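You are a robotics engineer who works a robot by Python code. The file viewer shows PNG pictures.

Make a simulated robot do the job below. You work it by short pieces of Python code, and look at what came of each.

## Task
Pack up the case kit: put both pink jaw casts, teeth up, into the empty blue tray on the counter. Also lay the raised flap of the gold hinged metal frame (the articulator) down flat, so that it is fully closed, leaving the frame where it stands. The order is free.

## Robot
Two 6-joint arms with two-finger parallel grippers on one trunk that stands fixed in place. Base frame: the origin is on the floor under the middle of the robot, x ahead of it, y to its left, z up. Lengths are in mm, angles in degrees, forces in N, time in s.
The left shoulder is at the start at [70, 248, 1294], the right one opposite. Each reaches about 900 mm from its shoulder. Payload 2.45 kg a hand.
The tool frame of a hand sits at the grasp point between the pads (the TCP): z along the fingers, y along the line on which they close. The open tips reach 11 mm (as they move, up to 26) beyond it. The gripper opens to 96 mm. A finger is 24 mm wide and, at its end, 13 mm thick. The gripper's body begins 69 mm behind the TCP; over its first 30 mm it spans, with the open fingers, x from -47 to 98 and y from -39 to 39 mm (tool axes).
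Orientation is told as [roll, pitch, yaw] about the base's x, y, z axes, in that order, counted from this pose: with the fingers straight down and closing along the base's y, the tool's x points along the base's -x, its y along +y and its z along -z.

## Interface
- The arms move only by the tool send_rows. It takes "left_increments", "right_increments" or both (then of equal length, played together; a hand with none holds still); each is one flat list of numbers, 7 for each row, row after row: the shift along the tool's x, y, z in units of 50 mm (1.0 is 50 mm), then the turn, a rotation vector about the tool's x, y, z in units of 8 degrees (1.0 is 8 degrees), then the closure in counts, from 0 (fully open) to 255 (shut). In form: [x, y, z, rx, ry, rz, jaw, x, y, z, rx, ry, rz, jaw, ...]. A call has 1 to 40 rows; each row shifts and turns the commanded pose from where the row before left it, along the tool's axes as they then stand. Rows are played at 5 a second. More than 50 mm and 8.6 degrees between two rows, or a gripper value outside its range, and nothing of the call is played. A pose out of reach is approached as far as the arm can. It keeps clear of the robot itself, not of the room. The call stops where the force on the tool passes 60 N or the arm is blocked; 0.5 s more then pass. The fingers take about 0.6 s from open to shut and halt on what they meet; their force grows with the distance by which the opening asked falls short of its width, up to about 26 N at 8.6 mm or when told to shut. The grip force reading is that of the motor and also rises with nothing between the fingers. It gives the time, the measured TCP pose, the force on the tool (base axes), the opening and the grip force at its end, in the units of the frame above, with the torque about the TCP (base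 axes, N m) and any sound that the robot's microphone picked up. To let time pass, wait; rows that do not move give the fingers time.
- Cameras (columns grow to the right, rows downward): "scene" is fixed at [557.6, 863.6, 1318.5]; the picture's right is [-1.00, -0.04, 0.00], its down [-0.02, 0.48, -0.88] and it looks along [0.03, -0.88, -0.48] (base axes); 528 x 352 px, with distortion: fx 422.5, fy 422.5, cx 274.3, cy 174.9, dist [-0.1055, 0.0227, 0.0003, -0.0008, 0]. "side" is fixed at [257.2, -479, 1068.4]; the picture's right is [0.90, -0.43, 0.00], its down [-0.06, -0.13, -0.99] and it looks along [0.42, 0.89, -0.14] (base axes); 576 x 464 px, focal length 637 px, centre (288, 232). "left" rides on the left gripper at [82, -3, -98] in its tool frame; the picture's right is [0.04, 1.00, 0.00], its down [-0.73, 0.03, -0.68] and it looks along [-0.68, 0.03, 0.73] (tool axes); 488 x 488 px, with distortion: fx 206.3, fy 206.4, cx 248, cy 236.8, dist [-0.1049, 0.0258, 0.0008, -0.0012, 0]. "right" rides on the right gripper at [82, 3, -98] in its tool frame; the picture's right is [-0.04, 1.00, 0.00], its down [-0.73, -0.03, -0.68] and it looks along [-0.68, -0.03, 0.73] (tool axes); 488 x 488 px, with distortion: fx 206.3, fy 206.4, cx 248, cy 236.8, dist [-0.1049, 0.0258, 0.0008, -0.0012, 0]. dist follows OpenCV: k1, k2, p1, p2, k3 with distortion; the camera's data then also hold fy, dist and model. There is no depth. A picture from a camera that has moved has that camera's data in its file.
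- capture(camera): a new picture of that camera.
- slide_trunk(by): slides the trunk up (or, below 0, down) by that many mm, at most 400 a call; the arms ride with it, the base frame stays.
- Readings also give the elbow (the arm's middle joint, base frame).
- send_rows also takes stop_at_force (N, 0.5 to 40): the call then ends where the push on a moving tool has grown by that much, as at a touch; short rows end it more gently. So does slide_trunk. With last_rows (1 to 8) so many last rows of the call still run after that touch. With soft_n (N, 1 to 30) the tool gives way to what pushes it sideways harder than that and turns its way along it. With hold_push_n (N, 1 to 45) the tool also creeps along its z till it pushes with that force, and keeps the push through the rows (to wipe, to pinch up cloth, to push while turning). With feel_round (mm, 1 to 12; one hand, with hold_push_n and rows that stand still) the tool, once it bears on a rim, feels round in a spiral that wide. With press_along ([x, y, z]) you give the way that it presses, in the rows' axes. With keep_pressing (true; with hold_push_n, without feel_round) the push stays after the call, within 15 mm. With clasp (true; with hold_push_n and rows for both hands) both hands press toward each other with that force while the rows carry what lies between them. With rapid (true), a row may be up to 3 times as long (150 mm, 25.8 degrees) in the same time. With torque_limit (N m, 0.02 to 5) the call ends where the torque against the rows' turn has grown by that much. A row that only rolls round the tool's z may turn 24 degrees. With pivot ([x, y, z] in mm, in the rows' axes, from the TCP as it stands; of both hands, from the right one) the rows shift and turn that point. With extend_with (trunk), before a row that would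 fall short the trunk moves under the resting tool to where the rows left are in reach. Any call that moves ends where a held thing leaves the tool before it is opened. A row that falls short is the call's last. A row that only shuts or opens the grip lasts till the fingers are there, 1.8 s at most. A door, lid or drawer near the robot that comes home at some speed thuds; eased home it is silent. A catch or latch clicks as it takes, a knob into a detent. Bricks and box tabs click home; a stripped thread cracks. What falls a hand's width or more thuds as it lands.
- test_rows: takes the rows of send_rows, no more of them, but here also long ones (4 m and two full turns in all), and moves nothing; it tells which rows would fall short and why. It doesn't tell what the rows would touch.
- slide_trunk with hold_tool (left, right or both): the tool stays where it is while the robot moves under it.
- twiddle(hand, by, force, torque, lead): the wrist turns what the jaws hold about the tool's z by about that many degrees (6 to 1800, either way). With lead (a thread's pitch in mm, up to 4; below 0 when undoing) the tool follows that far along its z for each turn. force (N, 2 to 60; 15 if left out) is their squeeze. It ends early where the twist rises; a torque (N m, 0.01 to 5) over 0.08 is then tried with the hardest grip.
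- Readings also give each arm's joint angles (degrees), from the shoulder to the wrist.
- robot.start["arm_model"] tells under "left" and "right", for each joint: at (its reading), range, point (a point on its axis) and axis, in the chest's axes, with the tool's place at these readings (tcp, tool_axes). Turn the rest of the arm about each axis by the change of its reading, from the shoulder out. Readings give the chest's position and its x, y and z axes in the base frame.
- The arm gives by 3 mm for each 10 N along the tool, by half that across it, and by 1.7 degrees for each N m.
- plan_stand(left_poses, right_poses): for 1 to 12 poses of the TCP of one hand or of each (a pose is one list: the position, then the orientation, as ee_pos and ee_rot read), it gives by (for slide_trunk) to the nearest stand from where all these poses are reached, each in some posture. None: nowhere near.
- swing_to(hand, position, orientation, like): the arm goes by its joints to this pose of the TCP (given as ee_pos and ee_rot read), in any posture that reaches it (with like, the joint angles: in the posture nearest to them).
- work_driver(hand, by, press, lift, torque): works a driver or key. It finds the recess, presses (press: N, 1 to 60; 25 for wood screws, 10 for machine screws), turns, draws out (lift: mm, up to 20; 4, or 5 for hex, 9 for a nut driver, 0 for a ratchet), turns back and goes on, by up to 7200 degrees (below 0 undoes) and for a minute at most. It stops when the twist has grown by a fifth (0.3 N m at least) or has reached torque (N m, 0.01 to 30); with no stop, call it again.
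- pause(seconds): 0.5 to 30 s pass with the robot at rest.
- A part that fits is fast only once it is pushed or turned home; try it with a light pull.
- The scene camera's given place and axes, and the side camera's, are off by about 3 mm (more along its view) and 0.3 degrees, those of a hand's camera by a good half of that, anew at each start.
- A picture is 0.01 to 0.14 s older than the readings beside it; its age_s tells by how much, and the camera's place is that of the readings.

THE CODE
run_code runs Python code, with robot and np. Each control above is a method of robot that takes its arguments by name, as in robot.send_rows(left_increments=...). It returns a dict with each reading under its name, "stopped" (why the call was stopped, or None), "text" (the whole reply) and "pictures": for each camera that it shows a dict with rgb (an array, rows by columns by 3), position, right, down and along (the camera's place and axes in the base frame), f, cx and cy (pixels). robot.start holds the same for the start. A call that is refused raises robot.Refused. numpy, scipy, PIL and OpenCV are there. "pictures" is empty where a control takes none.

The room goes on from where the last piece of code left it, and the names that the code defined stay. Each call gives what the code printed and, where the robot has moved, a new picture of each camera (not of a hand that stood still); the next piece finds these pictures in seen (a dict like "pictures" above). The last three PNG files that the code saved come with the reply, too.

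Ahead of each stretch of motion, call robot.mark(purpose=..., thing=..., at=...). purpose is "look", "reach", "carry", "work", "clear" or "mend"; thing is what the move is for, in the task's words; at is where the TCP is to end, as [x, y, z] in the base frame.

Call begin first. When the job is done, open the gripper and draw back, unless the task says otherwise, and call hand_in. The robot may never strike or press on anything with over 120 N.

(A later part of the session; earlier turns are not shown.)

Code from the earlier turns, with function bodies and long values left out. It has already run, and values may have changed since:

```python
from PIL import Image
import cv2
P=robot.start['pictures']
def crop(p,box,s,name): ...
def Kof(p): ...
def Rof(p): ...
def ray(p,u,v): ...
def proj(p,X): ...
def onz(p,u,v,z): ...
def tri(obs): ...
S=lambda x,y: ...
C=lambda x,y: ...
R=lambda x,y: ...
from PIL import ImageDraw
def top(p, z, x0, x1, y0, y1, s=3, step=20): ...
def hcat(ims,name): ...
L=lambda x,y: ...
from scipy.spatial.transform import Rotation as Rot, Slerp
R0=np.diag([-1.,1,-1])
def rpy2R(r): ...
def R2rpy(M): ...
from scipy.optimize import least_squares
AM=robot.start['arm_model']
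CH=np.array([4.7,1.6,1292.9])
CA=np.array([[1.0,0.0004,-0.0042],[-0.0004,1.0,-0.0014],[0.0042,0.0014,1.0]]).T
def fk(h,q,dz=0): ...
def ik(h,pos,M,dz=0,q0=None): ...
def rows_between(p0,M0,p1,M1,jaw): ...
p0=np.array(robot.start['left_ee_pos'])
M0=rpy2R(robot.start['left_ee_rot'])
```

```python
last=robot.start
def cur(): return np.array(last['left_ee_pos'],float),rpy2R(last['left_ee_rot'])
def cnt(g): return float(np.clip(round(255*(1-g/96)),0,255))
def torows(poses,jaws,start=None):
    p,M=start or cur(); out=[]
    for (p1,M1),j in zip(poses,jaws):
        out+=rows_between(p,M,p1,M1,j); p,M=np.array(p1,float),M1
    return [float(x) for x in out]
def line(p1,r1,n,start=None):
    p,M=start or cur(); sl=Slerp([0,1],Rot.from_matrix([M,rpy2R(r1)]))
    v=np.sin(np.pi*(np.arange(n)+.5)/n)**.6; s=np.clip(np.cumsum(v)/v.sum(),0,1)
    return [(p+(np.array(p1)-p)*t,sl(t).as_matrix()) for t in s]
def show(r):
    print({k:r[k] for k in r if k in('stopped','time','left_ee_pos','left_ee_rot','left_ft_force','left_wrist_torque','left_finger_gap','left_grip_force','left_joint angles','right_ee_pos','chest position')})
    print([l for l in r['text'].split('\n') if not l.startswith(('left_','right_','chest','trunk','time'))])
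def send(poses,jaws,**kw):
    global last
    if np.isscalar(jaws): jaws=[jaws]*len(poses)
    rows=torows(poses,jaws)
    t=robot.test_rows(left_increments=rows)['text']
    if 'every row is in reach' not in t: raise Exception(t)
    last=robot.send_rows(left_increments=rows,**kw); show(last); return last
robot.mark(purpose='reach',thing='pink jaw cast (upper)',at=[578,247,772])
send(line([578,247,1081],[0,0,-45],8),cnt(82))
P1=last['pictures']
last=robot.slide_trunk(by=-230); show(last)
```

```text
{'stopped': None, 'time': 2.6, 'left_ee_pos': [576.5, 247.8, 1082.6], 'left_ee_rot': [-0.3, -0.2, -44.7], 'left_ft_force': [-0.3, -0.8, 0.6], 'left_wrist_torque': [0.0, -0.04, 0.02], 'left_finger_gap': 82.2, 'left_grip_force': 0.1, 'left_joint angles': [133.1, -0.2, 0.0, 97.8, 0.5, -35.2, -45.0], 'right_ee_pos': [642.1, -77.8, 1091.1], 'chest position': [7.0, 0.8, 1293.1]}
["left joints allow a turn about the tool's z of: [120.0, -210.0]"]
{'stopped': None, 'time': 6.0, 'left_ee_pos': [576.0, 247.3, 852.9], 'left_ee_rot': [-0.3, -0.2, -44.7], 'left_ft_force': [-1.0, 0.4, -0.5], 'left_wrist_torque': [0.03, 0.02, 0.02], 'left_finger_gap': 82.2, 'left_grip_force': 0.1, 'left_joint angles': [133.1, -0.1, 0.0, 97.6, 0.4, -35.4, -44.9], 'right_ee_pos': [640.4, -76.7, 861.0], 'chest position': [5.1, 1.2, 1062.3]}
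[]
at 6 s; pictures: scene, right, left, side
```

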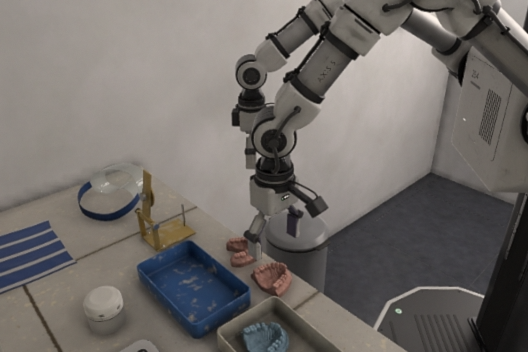

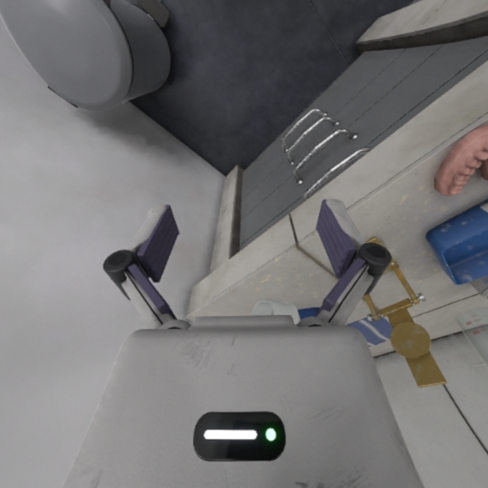

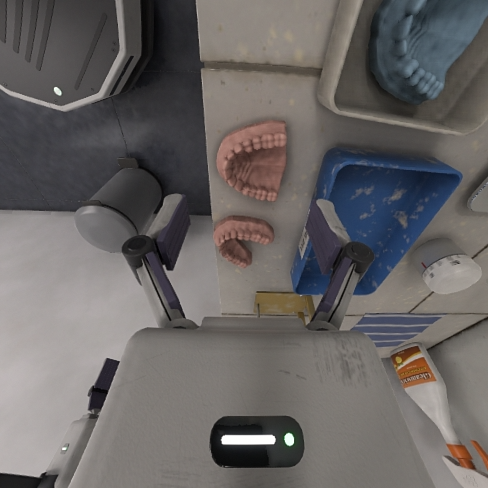

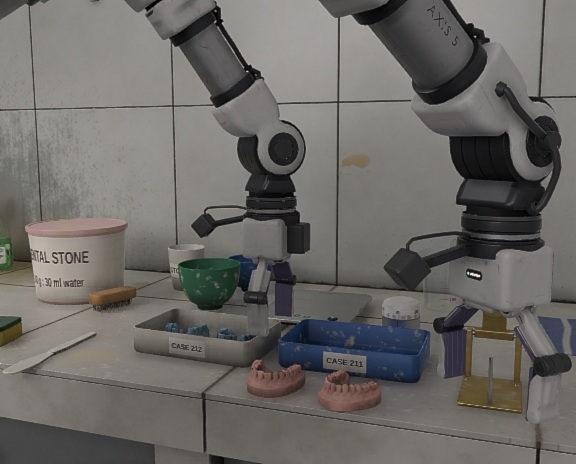

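```python
P2=dict(seen)
print(P1.keys())
U=np.array([1,1,0])/2**.5; W=np.array([-1,1,0])/2**.5; Z=np.array([0,0,1.])
def B(u,w,z): return u*U+w*W+z*Z
def UW(p): p=np.array(p); return np.array([p@U,p@W,p[2]])
def warp(p,z,u0,u1,w0,w1,s):
    us=np.arange(u1,u0,-1/s); ws=np.arange(w1,w0,-1/s)
    X,Y=np.meshgrid(us,ws,indexing='ij')
    pts=X.ravel()[:,None]*U+Y.ravel()[:,None]*W+z*Z
    uv=proj(p,pts).reshape(*X.shape,2).astype('float32')
    return cv2.remap(np.asarray(p['rgb']).astype('uint8'),uv[...,0],uv[...,1],cv2.INTER_CUBIC)
def topu(p,z,u0,u1,w0,w1,s=3,step=20):
    im=Image.fromarray(warp(p,z,u0,u1,w0,w1,s)); d=ImageDraw.Draw(im,'RGBA')
    for x in range(int(np.ceil(u0/step)*step),int(u1),step):
        d.line([(0,(u1-x)*s),(im.width,(u1-x)*s)],fill=(255,255,0,60)); d.text((0,(u1-x)*s),str(x),fill=(255,255,0,255))
    for y in range(int(np.ceil(w0/step)*step),int(w1),step):
        d.line([((w1-y)*s,0),((w1-y)*s,im.height)],fill=(255,255,0,60)); d.text(((w1-y)*s,0),str(y),fill=(255,255,0,255))
    return im
def ncc(a,b):
    def hp(x):
        x=x.astype('float32').mean(2); return cv2.GaussianBlur(x,(0,0),1.5)-cv2.GaussianBlur(x,(0,0),8)
    a=hp(a);b=hp(b);return (a*b).sum()/np.sqrt((a*a).sum()*(b*b).sum())
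for nm,box in {'grout':(545,635,-180,-130),'trayfloor':(690,750,-370,-255)}.items():
  for n2,pb in {'l1':P1['left'],'l0':P['left'],'scene':P['scene'],'side':P['side'],'r0':P['right']}.items():
    zs=np.arange(736,764,1.); sc=[ncc(warp(P2['left'],z,*box,1),warp(pb,z,*box,1)) for z in zs]
    print(nm,n2,zs[np.argmax(sc)],round(max(sc),2))
hcat([topu(P2['left'],757,530,660,-400,-180,4),topu(P1['left'],757,530,660,-400,-180,4)],'a.png')
hcat([topu(P2['left'],785,640,800,-430,-200,4),topu(P1['left'],785,640,800,-430,-200,4)],'b.png')
crop(P2['left'],(190,100,350,290),6,'c.png')
print(UW(P2['left']['position']),UW(P1['left']['position']))
```

```text
dict_keys([])
Traceback (most recent call last):
  File "code8", line 25, in <module>
    for n2,pb in {'l1':P1['left'],'l0':P['left'],'scene':P['scene'],'side':P['side'],'r0':P['right']}.items():
                       ~~^^^^^^^^
KeyError: 'left'
at 6 s; pictures: none, as the robot has not moved
```

```python
for nm,box in {'grout':(545,635,-180,-130),'trayfloor':(690,750,-370,-255)}.items():
  for n2,pb in {'l0':P['left'],'scene':P['scene'],'side':P['side'],'r0':P['right']}.items():
    zs=np.arange(736,764,1.); sc=[ncc(warp(P2['left'],z,*box,1),warp(pb,z,*box,1)) for z in zs]
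    print(nm,n2,zs[np.argmax(sc)],round(max(sc),2))
hcat([topu(P2['left'],757,530,660,-400,-180,4),topu(P['left'],757,530,660,-400,-180,4)],'a.png')
hcat([topu(P2['left'],785,640,800,-430,-200,4),topu(P['scene'],785,640,800,-430,-200,4)],'b.png')
hcat([topu(p,748,500,680,-260,-110,3) for p in (P2['left'],P['left'],P['scene'],P['side'])],'c.png')
print(UW(P2['left']['position']))
```

```text
grout l0 744.0 0.99
grout scene 752.0 0.66
grout side 749.0 0.96
grout r0 746.0 0.68
trayfloor l0 755.0 0.34
trayfloor scene 748.0 0.26
trayfloor side 743.0 0.09
trayfloor r0 749.0 0.27
[ 578.2 -150.7  950.6]
at 6 s; pictures: a.png, b.png, c.png
```

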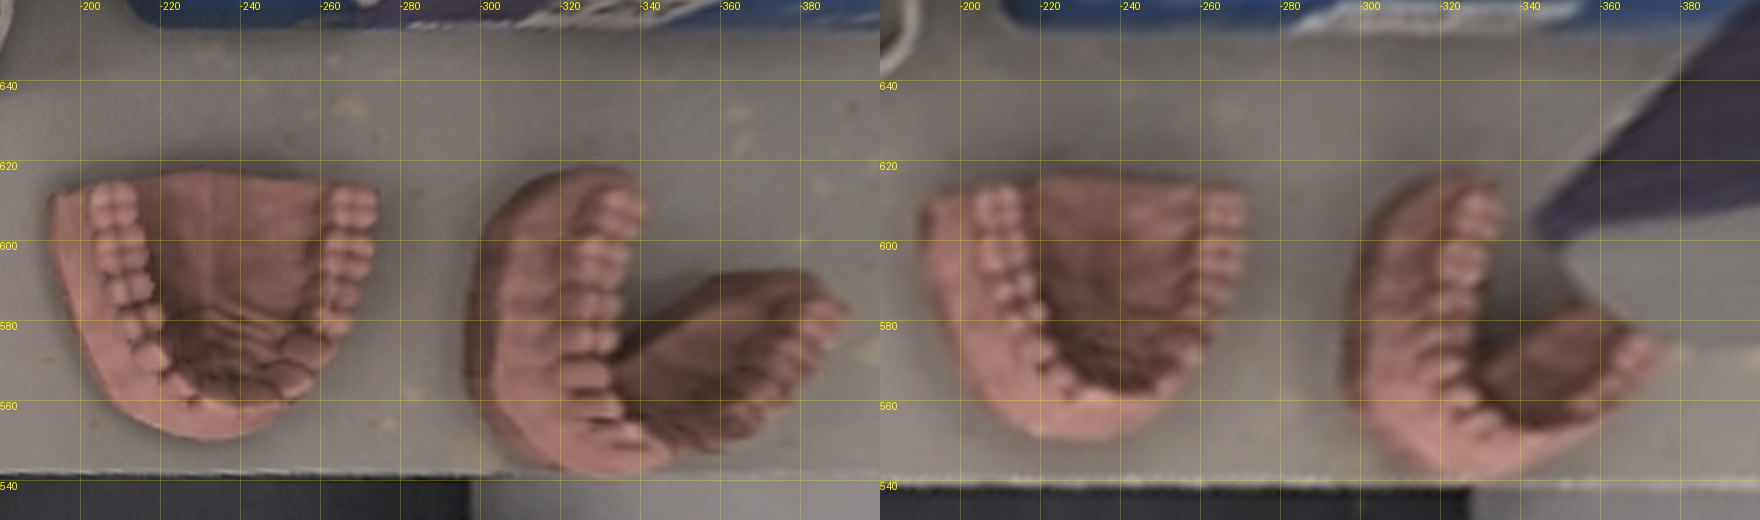

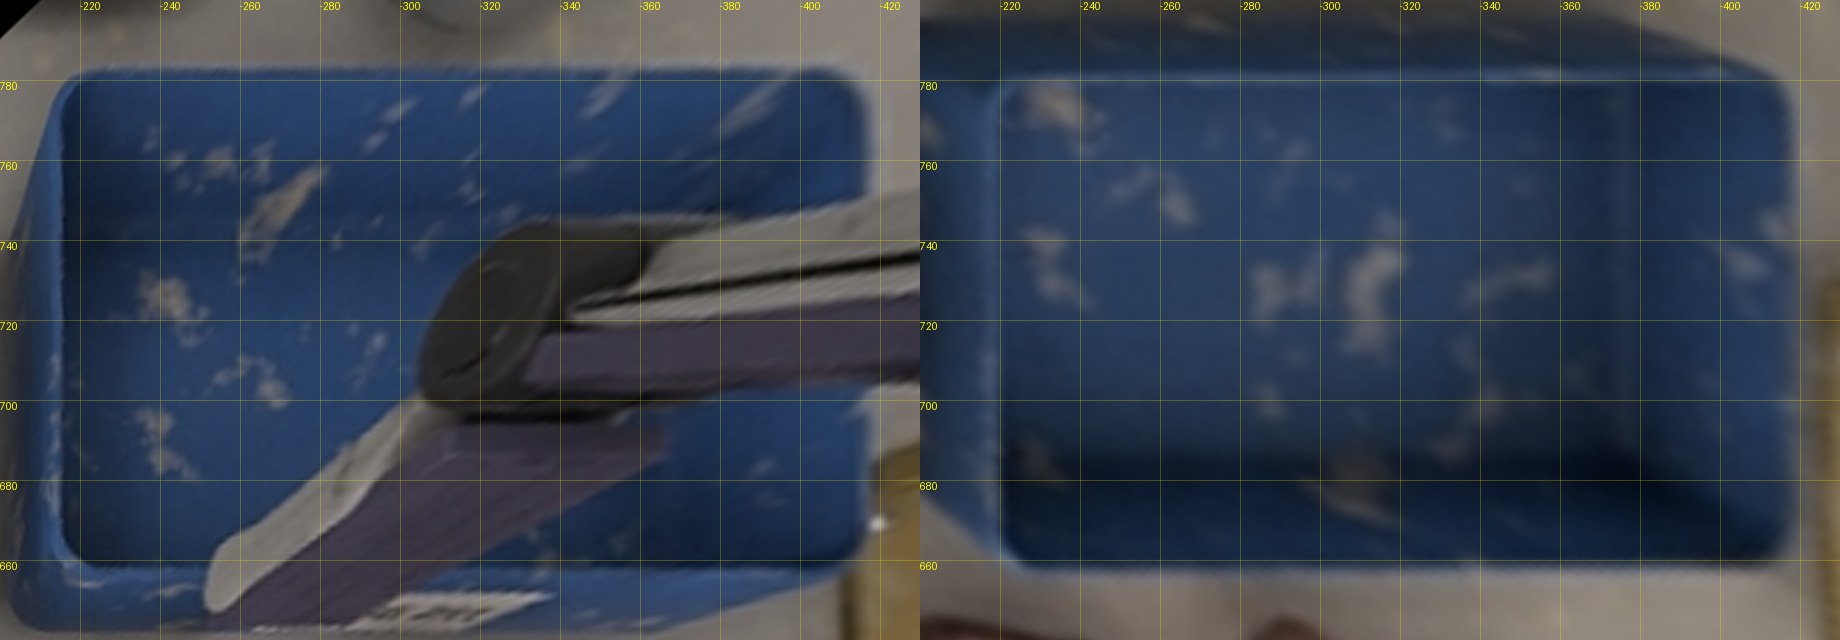

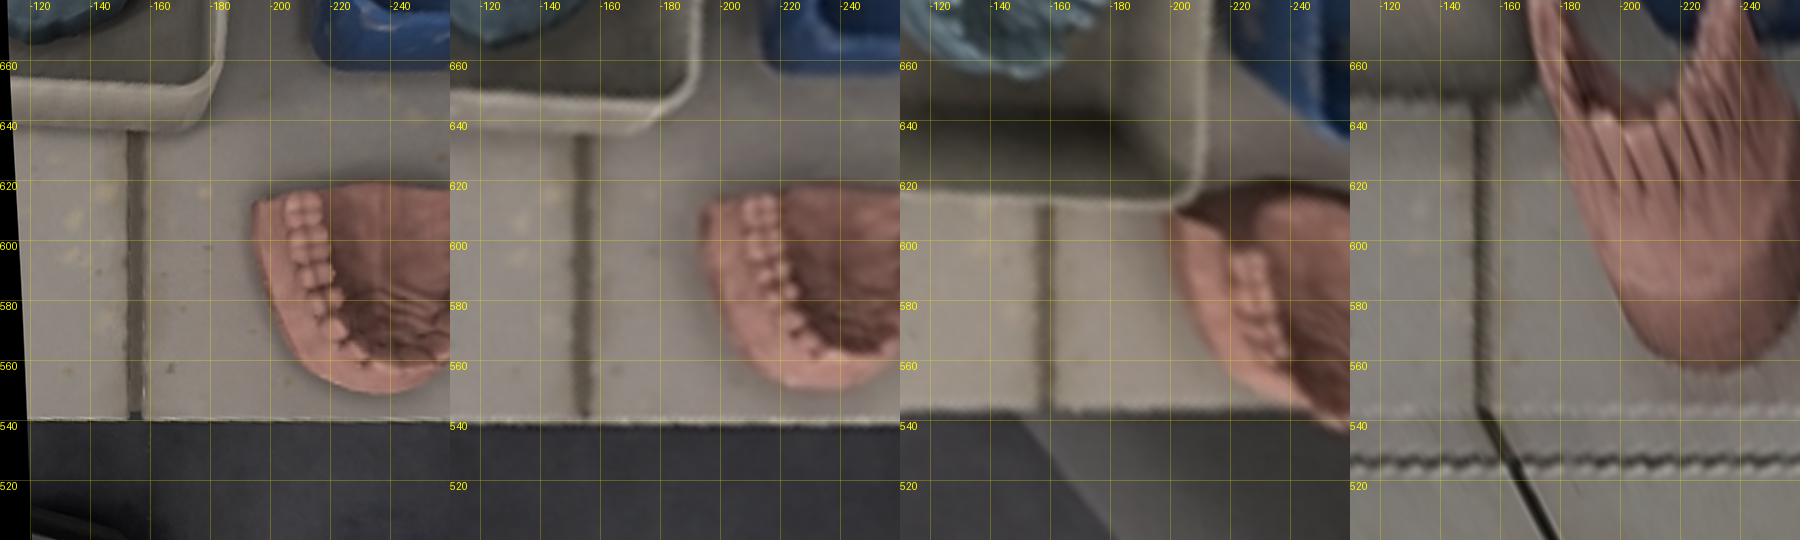

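```python
def tipz(g):
    s=(g/2-8.4)/60.5; return 26-60.5*(1-np.sqrt(1-s*s))
def overlay(p,box,s,segs):
    im=Image.fromarray(np.asarray(p['rgb']).astype('uint8')).crop(box); im=im.resize((int(im.width*s),int(im.height*s)),Image.BICUBIC)
    d=ImageDraw.Draw(im,'RGBA')
    for sg in segs:
        uv=(proj(p,sg)-box[:2]+.5)*s
        if len(uv)==1: d.ellipse([*(uv[0]-3),*(uv[0]+3)],outline=(0,255,0,255))
        else: d.line([tuple(x) for x in uv],fill=(0,255,0,170))
    return im
def fingers(pose=None,g=None):
    p,M=pose or cur(); g=last['left_finger_gap'] if g is None else g; t=tipz(g); out=[]
    for sg in(1,-1):
        y=sg*g/2;y2=sg*(g/2+13)
        out.append(np.array([[12,y,t-45],[12,y,t],[-12,y,t],[-12,y,t-45],[12,y,t-45]])@M.T+p)
        out.append(np.array([[12,y,t],[12,y2,t],[-12,y2,t],[-12,y,t]])@M.T+p)
    return out
def rect(u0,u1,w0,w1,z): return np.array([B(u0,w0,z),B(u1,w0,z),B(u1,w1,z),B(u0,w1,z),B(u0,w0,z)])
tray=[rect(657,783,-416,-215,750),rect(657,783,-416,-215,787)]
overlay(P2['side'],(230,260,440,420),6,fingers()+tray).save('a.png')
overlay(P2['scene'],(130,190,320,345),6,fingers()+tray).save('b.png')
overlay(P2['left'],(120,110,470,310),4,fingers()+tray).save('c.png')
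```

```text
at 6 s; pictures: a.png, b.png, c.png
```

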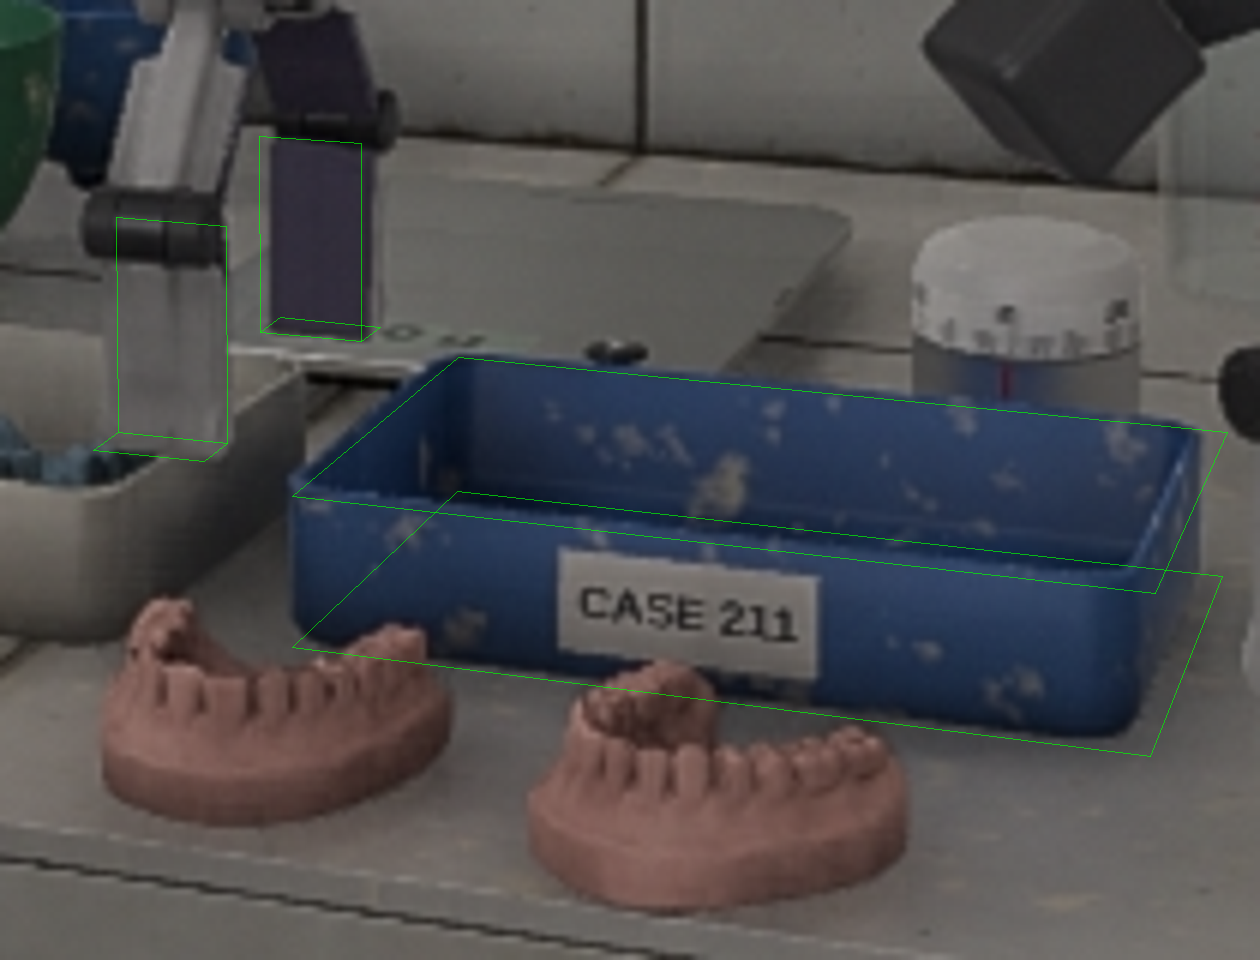

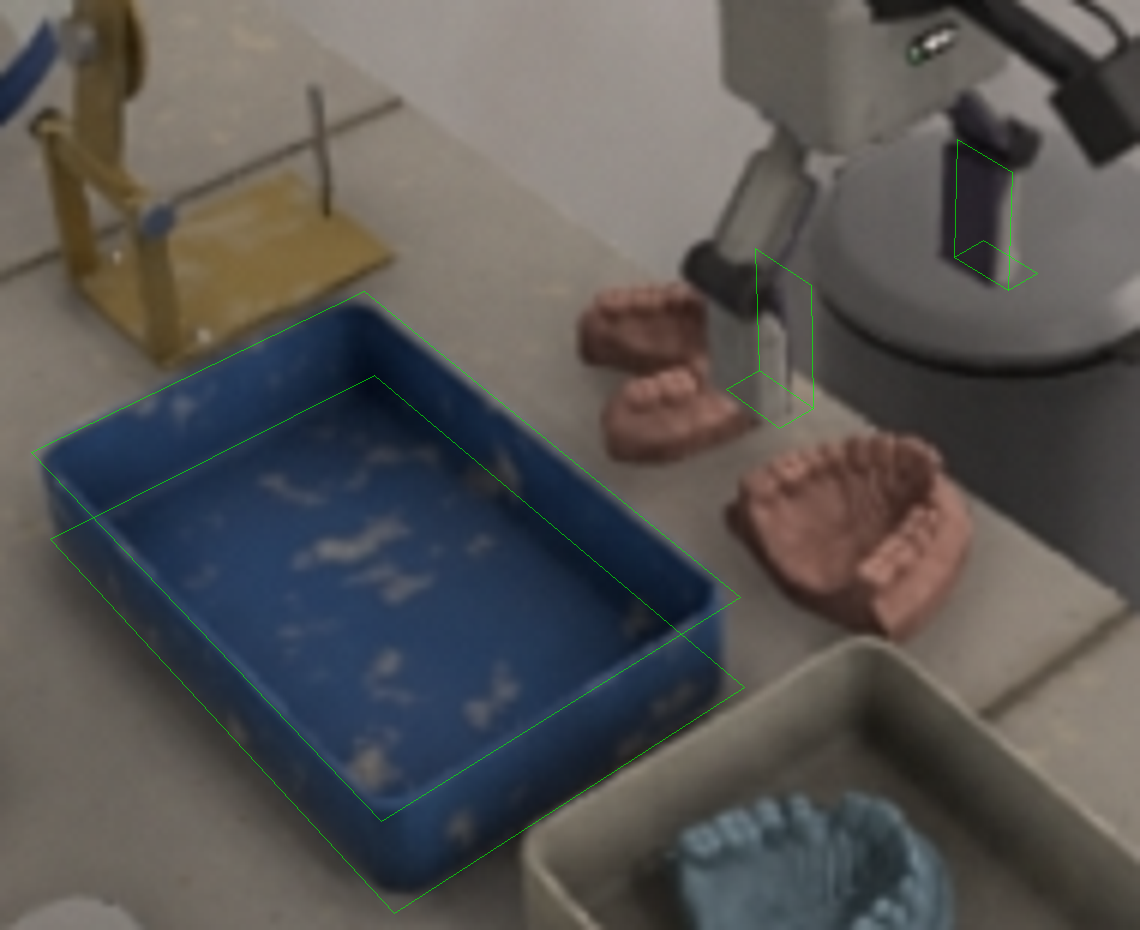

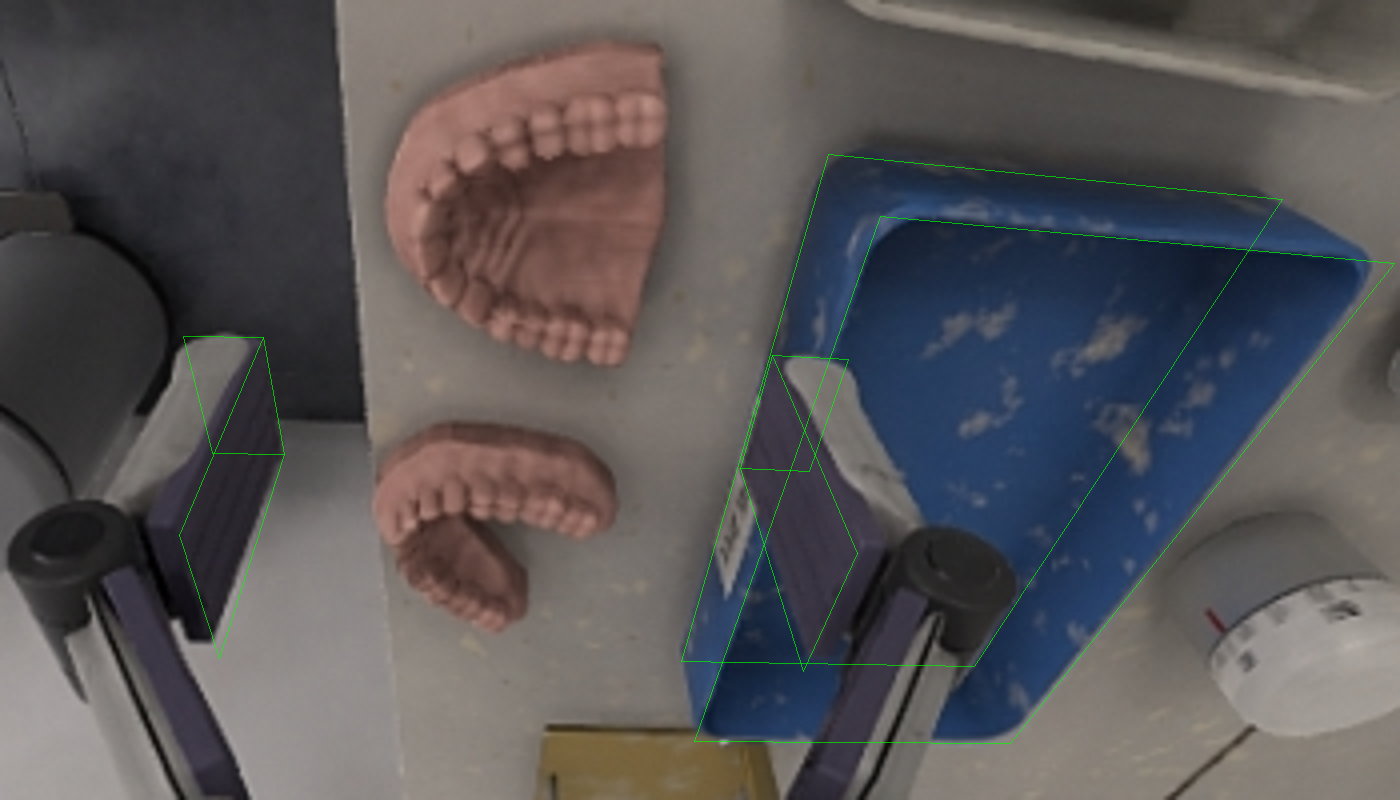

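```python
gA=B(583.5,-231,773)
robot.mark(purpose='reach',thing='pink jaw cast (upper)',at=list(gA))
send(line(gA,[0,0,-45],6),cnt(82))
if last['stopped'] is None and np.linalg.norm(last['left_ft_force'])<5:
    last=robot.send_rows(left_increments=[0,0,0,0,0,0,cnt(56)]); show(last)
pl=robot.capture(camera='left')['pictures']['left']; ps=robot.capture(camera='side')['pictures']['side']
overlay(pl,(110,110,390,310),4,[]).save('a.png')
overlay(ps,(230,300,440,420),5,[]).save('b.png')
print(UW(cur()[0]))
```

```text
{'stopped': None, 'time': 8.0, 'left_ee_pos': [576.7, 250.2, 772.5], 'left_ee_rot': [0.3, 0.2, -45.1], 'left_ft_force': [-0.1, 0.6, -0.2], 'left_wrist_torque': [0.02, 0.02, 0.01], 'left_finger_gap': 82.2, 'left_grip_force': 0.0, 'left_joint angles': [123.4, 0.0, 0.0, 96.0, -0.8, -27.1, -44.5], 'right_ee_pos': [640.4, -77.2, 860.8], 'chest position': [5.2, 1.0, 1062.2]}
["left joints allow a turn about the tool's z of: [120.0, -210.0]"]
{'stopped': None, 'time': 8.6, 'left_ee_pos': [576.8, 250.0, 772.7], 'left_ee_rot': [0.2, 0.2, -45.1], 'left_ft_force': [1.7, -0.1, 0.7], 'left_wrist_torque': [0.03, -0.02, 0.01], 'left_finger_gap': 67.5, 'left_grip_force': 26.4, 'left_joint angles': [123.4, 0.1, 0.0, 95.9, -0.7, -27.2, -44.6], 'right_ee_pos': [640.5, -79.4, 861.7], 'chest position': [5.2, 0.9, 1062.3]}
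["left joints allow a turn about the tool's z of: [120.0, -210.0]"]
[ 584.6 -231.1  772.7]
at 9 s; pictures: scene, left, side, a.png, b.png
```

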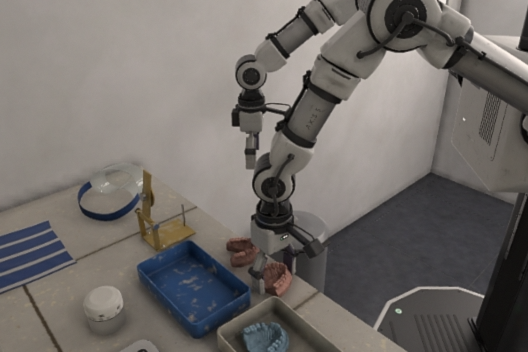

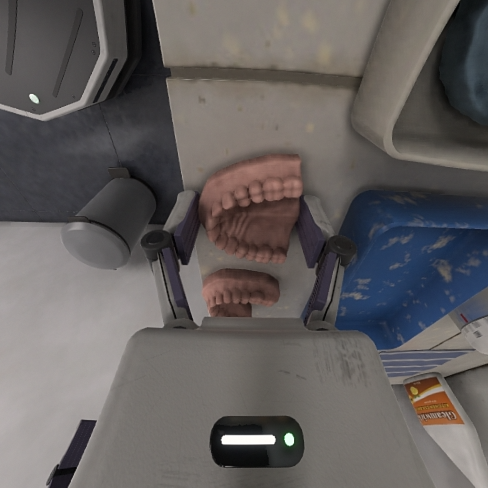

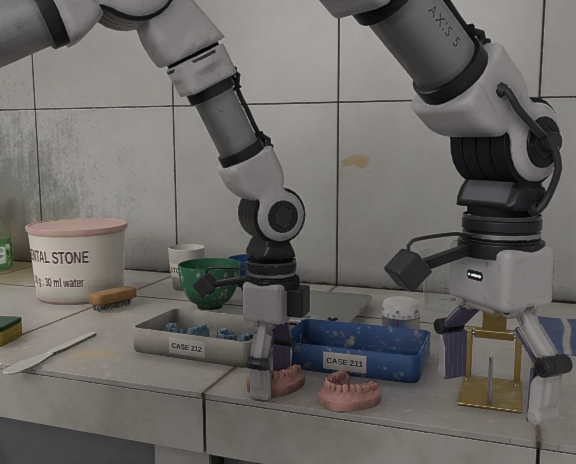

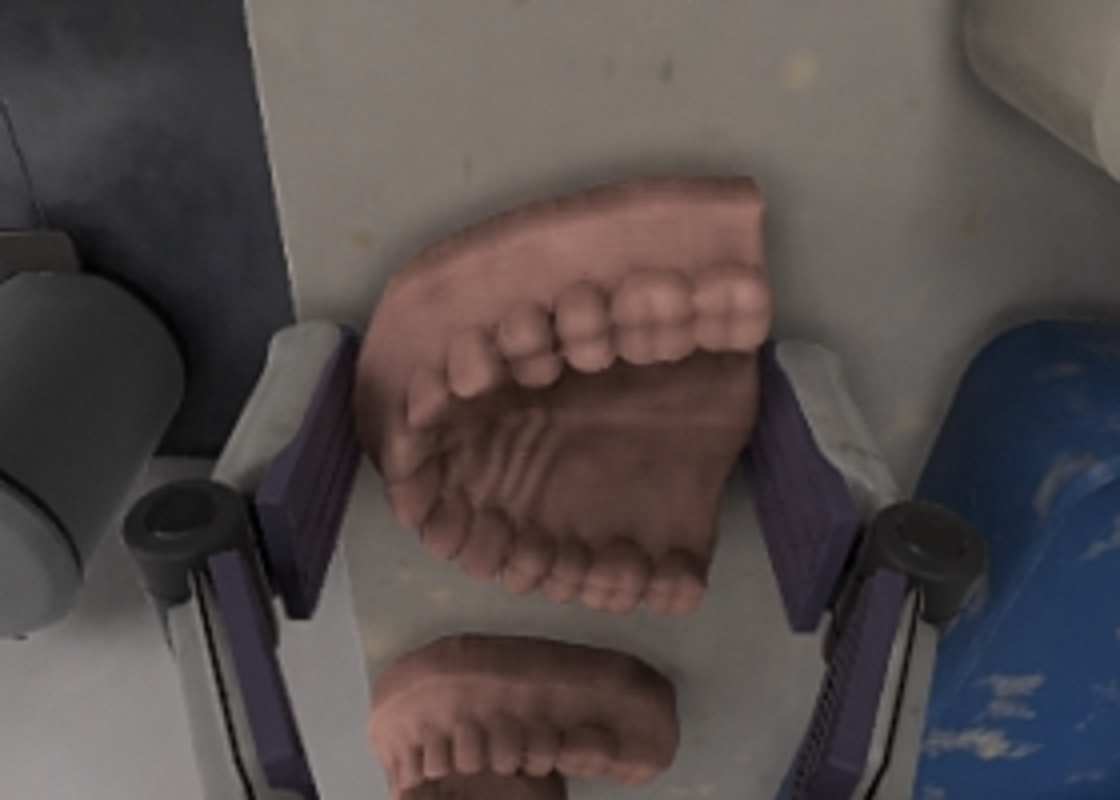

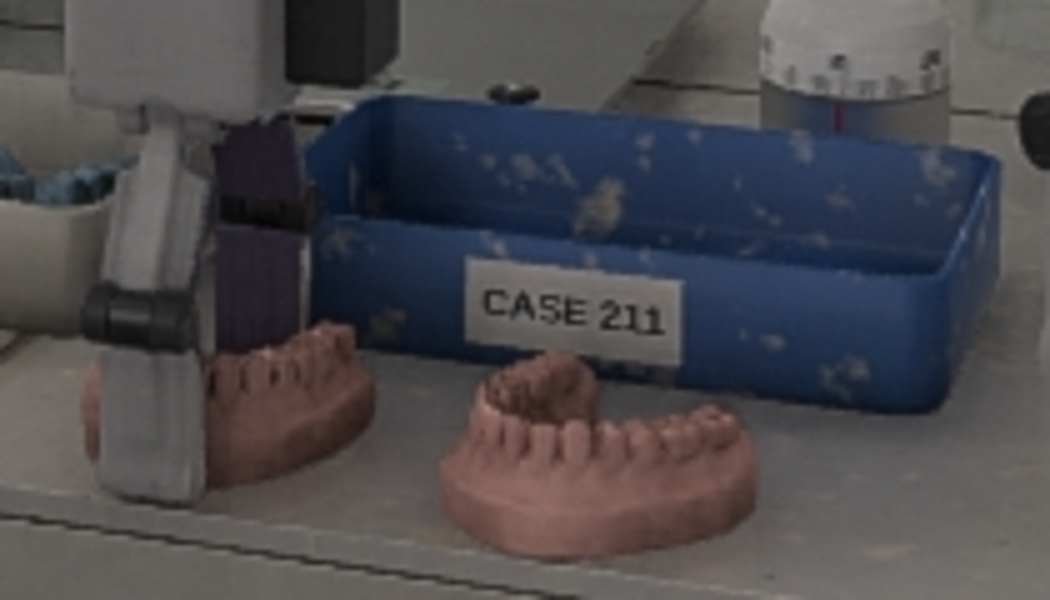

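```python
P3=dict(seen)
def path(wps,step=22,rad=25,dstep=5.5,start=None):
    # wps: [(pos,rpy)], rounded corners, eased at both ends
    p,M=start or cur()
    k=step/dstep
    pts=[np.r_[p,k*R2rpy(M)]]+[np.r_[a,k*np.array(b,float)] for a,b in wps]
    den=[pts[0]]
    for i in range(1,len(pts)-1):
        a,b,c=pts[i-1:i+2]; la,lc=np.linalg.norm((a-b)[:3]),np.linalg.norm((c-b)[:3])
        s=b+(a-b)*min(rad/la,.5); e=b+(c-b)*min(rad/lc,.5)
        den+=[(1-t)**2*s+2*t*(1-t)*b+t*t*e for t in np.linspace(0,1,20)]
    den=np.array(den+[pts[-1]]); d=np.diff(den,axis=0)
    Ls=np.r_[0,np.cumsum(np.maximum(np.linalg.norm(d[:,:3],axis=1),np.linalg.norm(d[:,3:],axis=1))+1e-9)]
    n=max(3,int(np.ceil(Ls[-1]/step))); v=np.sin(np.pi*(np.arange(n)+.5)/n)**.5; s=np.cumsum(v)/v.sum()*Ls[-1]
    o=np.array([np.interp(s,Ls,den[:,j]) for j in range(6)]).T
    return [(x[:3],rpy2R(x[3:]/k)) for x in o]
pA=B(720,-263,775)
robot.mark(purpose='carry',thing='pink jaw cast (upper)',at=list(pA))
rA=[0,0,-45]
send(path([(B(584.6,-231,836),rA),(B(720,-263,836),rA),(B(720,-263,818),rA)],step=18),cnt(56))
print(UW(cur()[0]))
```

```text
{'stopped': None, 'time': 11.5, 'left_ee_pos': [694.0, 321.9, 817.7], 'left_ee_rot': [0.3, 0.2, -45.1], 'left_ft_force': [0.4, -0.5, -0.4], 'left_wrist_torque': [-0.01, -0.03, -0.02], 'left_finger_gap': 67.5, 'left_grip_force': 25.7, 'left_joint angles': [114.5, 7.5, 0.0, 61.1, -4.2, -53.0, -49.5], 'right_ee_pos': [640.6, -79.1, 861.7], 'chest position': [5.6, 1.4, 1062.3]}
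["left joints allow a turn about the tool's z of: [120.0, -220.0]"]
[ 718.3 -263.1  817.7]
at 12 s; pictures: scene, left, side
```

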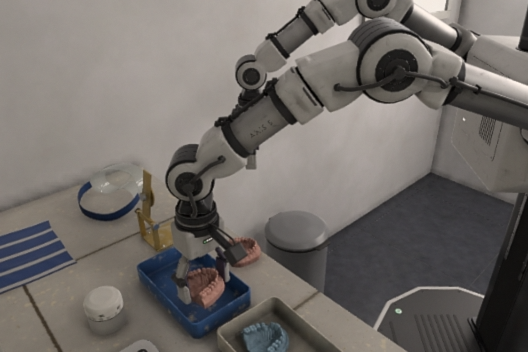

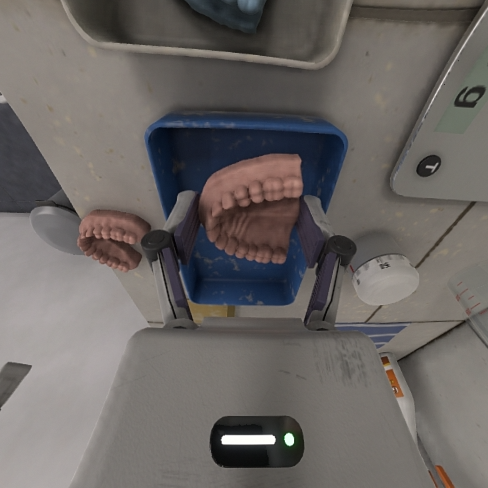

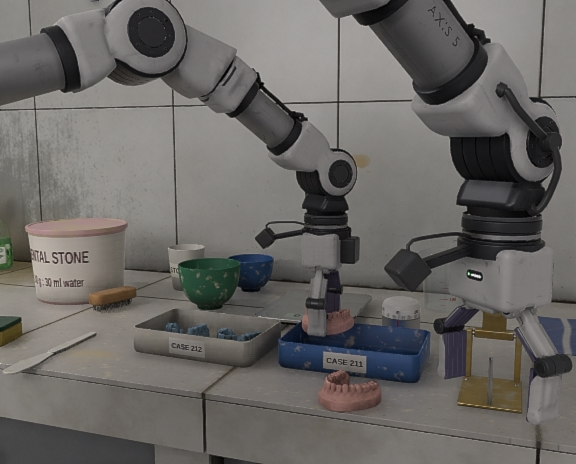

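```python
P4=dict(seen)
for nm,box in {'a':(548,635,-188,-130),'b':(622,650,-215,-140)}.items():
    zs=np.arange(742,758,.5); sc=[ncc(warp(P2['left'],z,*box,2),warp(P3['left'],z,*box,2)) for z in zs]
    print(nm,zs[np.argmax(sc)],round(max(sc),2))
hcat([topu(P4['left'],788,640,800,-430,-200,4),topu(P4['left'],797,640,800,-430,-200,4)],'a.png')
hcat([topu(p,760,525,635,-400,-280,5,10) for p in (P2['left'],P4['left'],P['right'])],'b.png')
hcat([topu(p,751,525,635,-400,-280,5,10) for p in (P2['left'],P4['left'],P['right'])],'c.png')
```

```text
a 742.0 0.58
b 752.0 0.48
at 12 s; pictures: a.png, b.png, c.png
```

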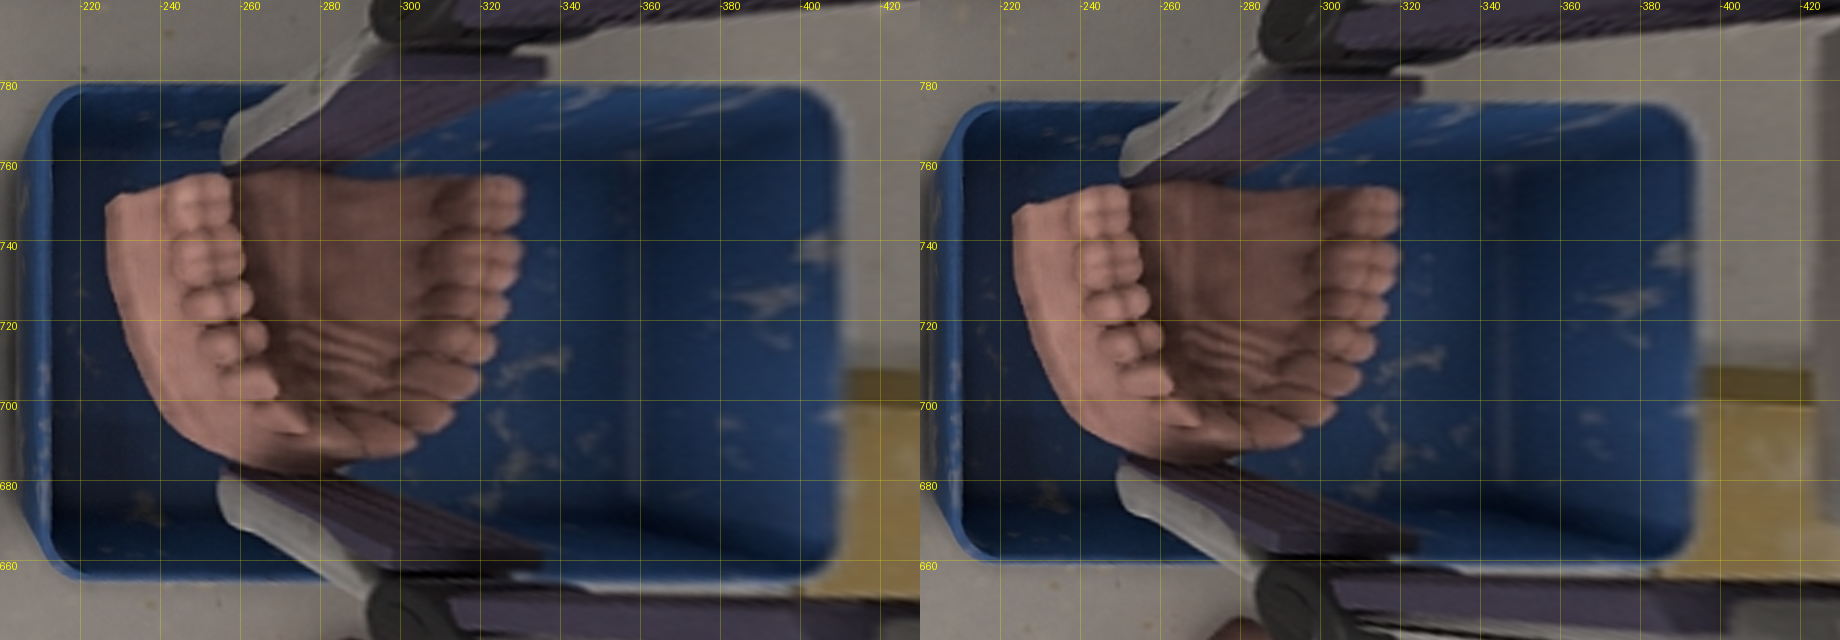

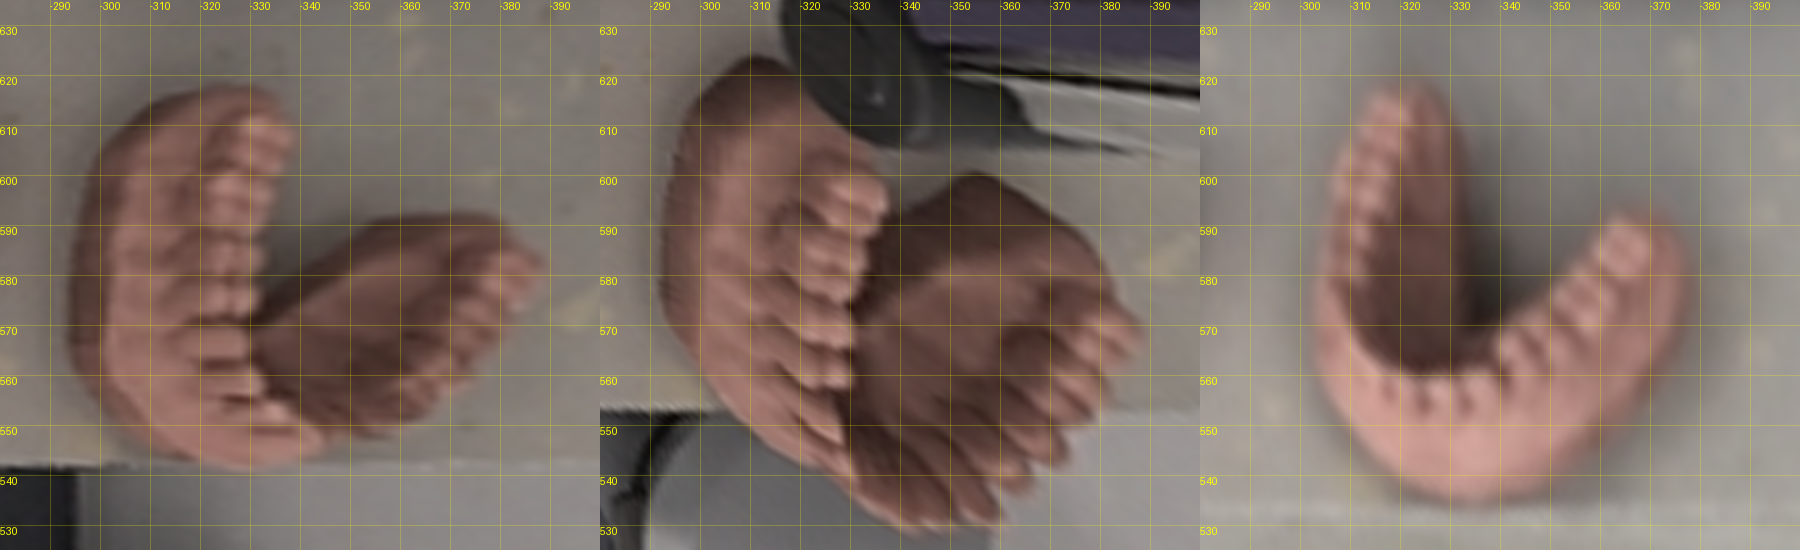

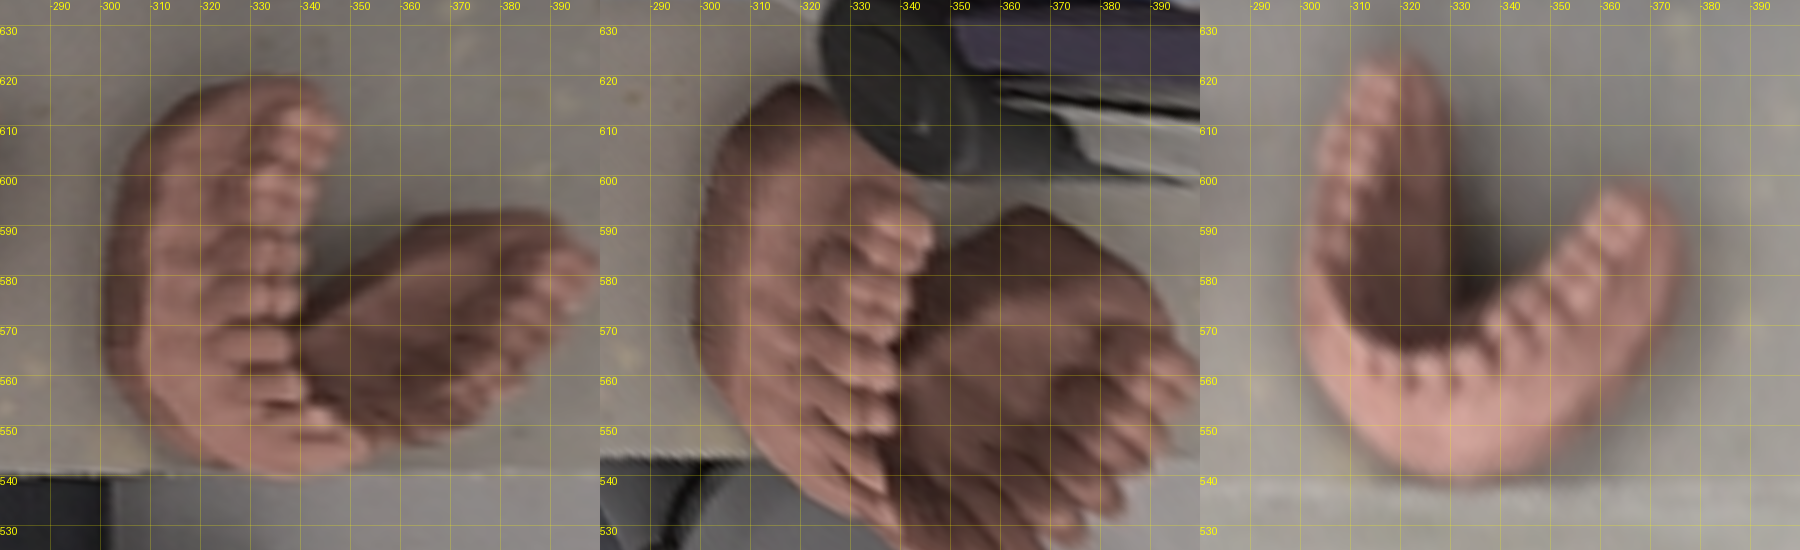

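```python
robot.mark(purpose='carry',thing='pink jaw cast (upper)',at=list(B(718.5,-261,775)))
send(line(B(718.5,-261,781),rA,4),cnt(56))
send(line(B(718.5,-261,772),rA,4),cnt(56),stop_at_force=2.5)
print(UW(cur()[0]))
```

```text
{'stopped': None, 'time': 12.8, 'left_ee_pos': [690.3, 325.0, 782.7], 'left_ee_rot': [-0.4, -0.1, -45.2], 'left_ft_force': [-0.3, 0.8, -1.1], 'left_wrist_torque': [-0.01, 0.01, -0.01], 'left_finger_gap': 67.5, 'left_grip_force': 25.9, 'left_joint angles': [110.9, 7.8, 0.0, 60.3, -3.3, -50.4, -50.5], 'right_ee_pos': [640.6, -79.0, 861.6], 'chest position': [5.6, 1.3, 1062.2]}
["left joints allow a turn about the tool's z of: [120.0, -220.0]"]
{'stopped': "stopped in row 4 (left hand): the force on the tool changed by as much as was asked; the commanded pose now lies on the row's line, as far along as the tool got", 'time': 14.0, 'left_ee_pos': [693.1, 323.2, 777.3], 'left_ee_rot': [-0.2, -0.2, -45.2], 'left_ft_force': [0.1, 0.4, -0.4], 'left_wrist_torque': [-0.03, -0.03, 0.01], 'left_finger_gap': 67.5, 'left_grip_force': 25.3, 'left_joint angles': [110.2, 7.7, 0.0, 59.9, -3.3, -50.0, -50.3], 'right_ee_pos': [640.6, -79.1, 861.6], 'chest position': [5.6, 1.4, 1062.1]}
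["left joints allow a turn about the tool's z of: [120.0, -220.0]", "stopped in row 4 (left hand): the force on the tool changed by as much as was asked; the commanded pose now lies on the row's line, as far along as the tool got"]
[ 718.6 -261.6  777.3]
at 14 s; pictures: scene, left, side
```

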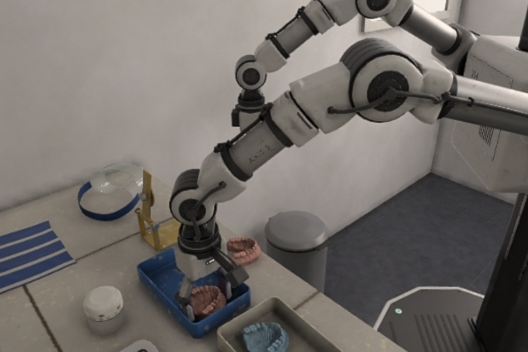

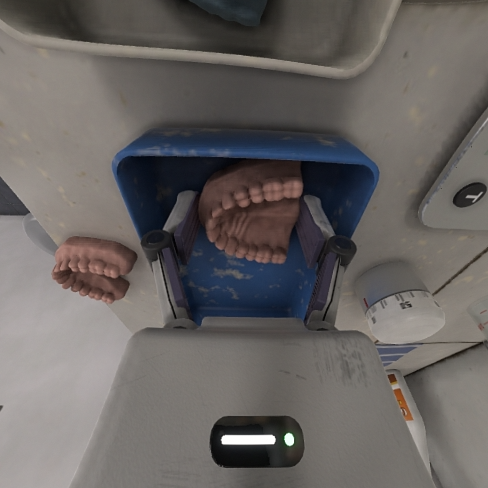

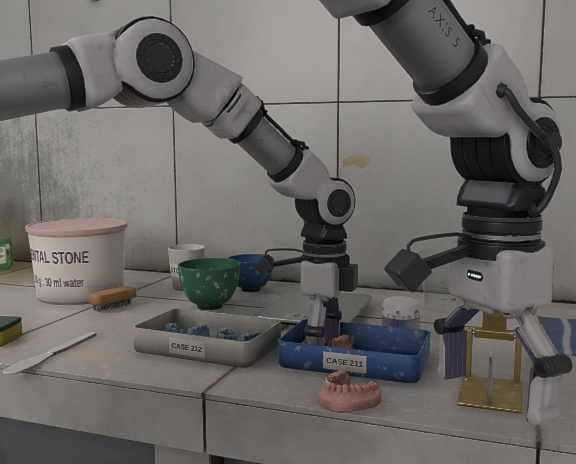

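```python
robot.mark(purpose='clear',thing='pink jaw cast (upper)',at=list(B(718.5,-261.5,830)))
last=robot.send_rows(left_increments=[0,0,0,0,0,0,cnt(78)]); show(last)
rB=[0,-8,16.5]; gB=B(583.5,-333.3,773)
robot.mark(purpose='reach',thing='pink jaw cast (lower)',at=list(gB))
ps=path([(B(718.5,-261.5,842),rA),(B(582,-332.5,842),rB),(B(582,-332.5,815),rB)],step=20,dstep=5.5,rad=22)
jw=[cnt(78) if i<4 else cnt(min(92,78+4*(i-3))) for i in range(len(ps))]
send(ps,jw); print(UW(cur()[0]))
```

```text
{'stopped': None, 'time': 14.6, 'left_ee_pos': [693.2, 322.8, 777.2], 'left_ee_rot': [-0.2, -0.2, -45.2], 'left_ft_force': [-0.1, -0.6, -0.5], 'left_wrist_torque': [0.0, -0.01, -0.01], 'left_finger_gap': 78.2, 'left_grip_force': 0.1, 'left_joint angles': [110.1, 7.7, 0.0, 59.7, -3.2, -50.2, -50.3], 'right_ee_pos': [640.6, -79.0, 861.6], 'chest position': [5.5, 1.3, 1062.2]}
["left joints allow a turn about the tool's z of: [120.0, -220.0]"]
{'stopped': None, 'time': 18.0, 'left_ee_pos': [646.8, 176.5, 814.7], 'left_ee_rot': [0.5, -8.1, 16.8], 'left_ft_force': [-0.1, -0.6, -0.4], 'left_wrist_torque': [-0.01, -0.03, -0.03], 'left_finger_gap': 92.7, 'left_grip_force': 0.0, 'left_joint angles': [123.8, -10.8, 0.0, 84.4, 3.7, -31.6, 23.2], 'right_ee_pos': [640.4, -79.6, 861.6], 'chest position': [5.0, 0.8, 1062.8]}
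["left joints allow a turn about the tool's z of: [190.0, -150.0]"]
[ 582.2 -332.6  814.7]
at 18 s; pictures: scene, left, side
```

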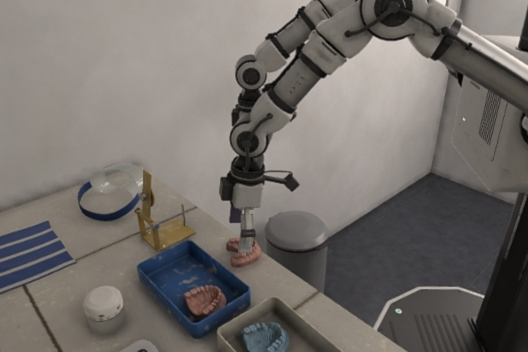

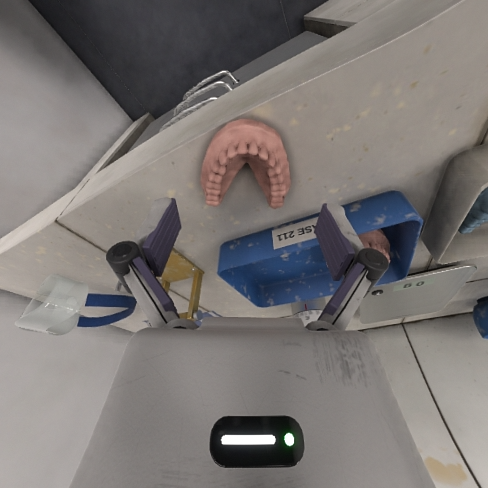

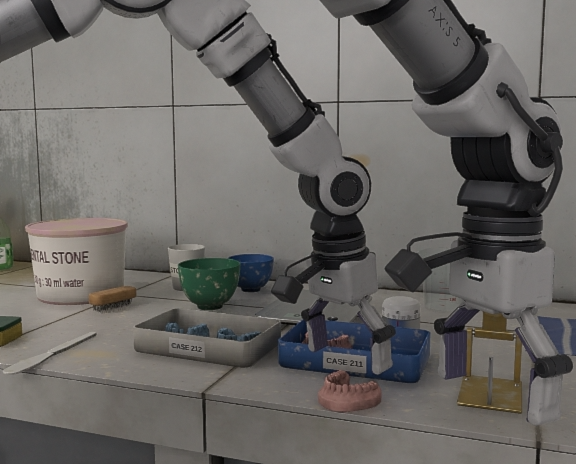

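```python
P5=dict(seen)
def top_ov(p,z,box,s,segs):
    im=topu(p,z,*box,s,10); d=ImageDraw.Draw(im)
    for sg in segs:
        d.line([((box[3]-q@W)*s,(box[1]-q@U)*s) for q in sg],fill=(0,255,0))
    return im
fg=fingers((gB,rpy2R(rB)),75)
hcat([top_ov(P5['left'],z,(525,640,-400,-270),6,[fg[1],fg[3]]) for z in (752,760)],'a.png')
print([f[:,2] for f in fg])
```

```text
[array([797.5, 753. , 756.3, 800.9, 797.5]), array([753. , 753. , 756.3, 756.3]), array([797.5, 753. , 756.3, 800.9, 797.5]), array([753. , 753. , 756.3, 756.3])]
at 18 s; pictures: a.png
```

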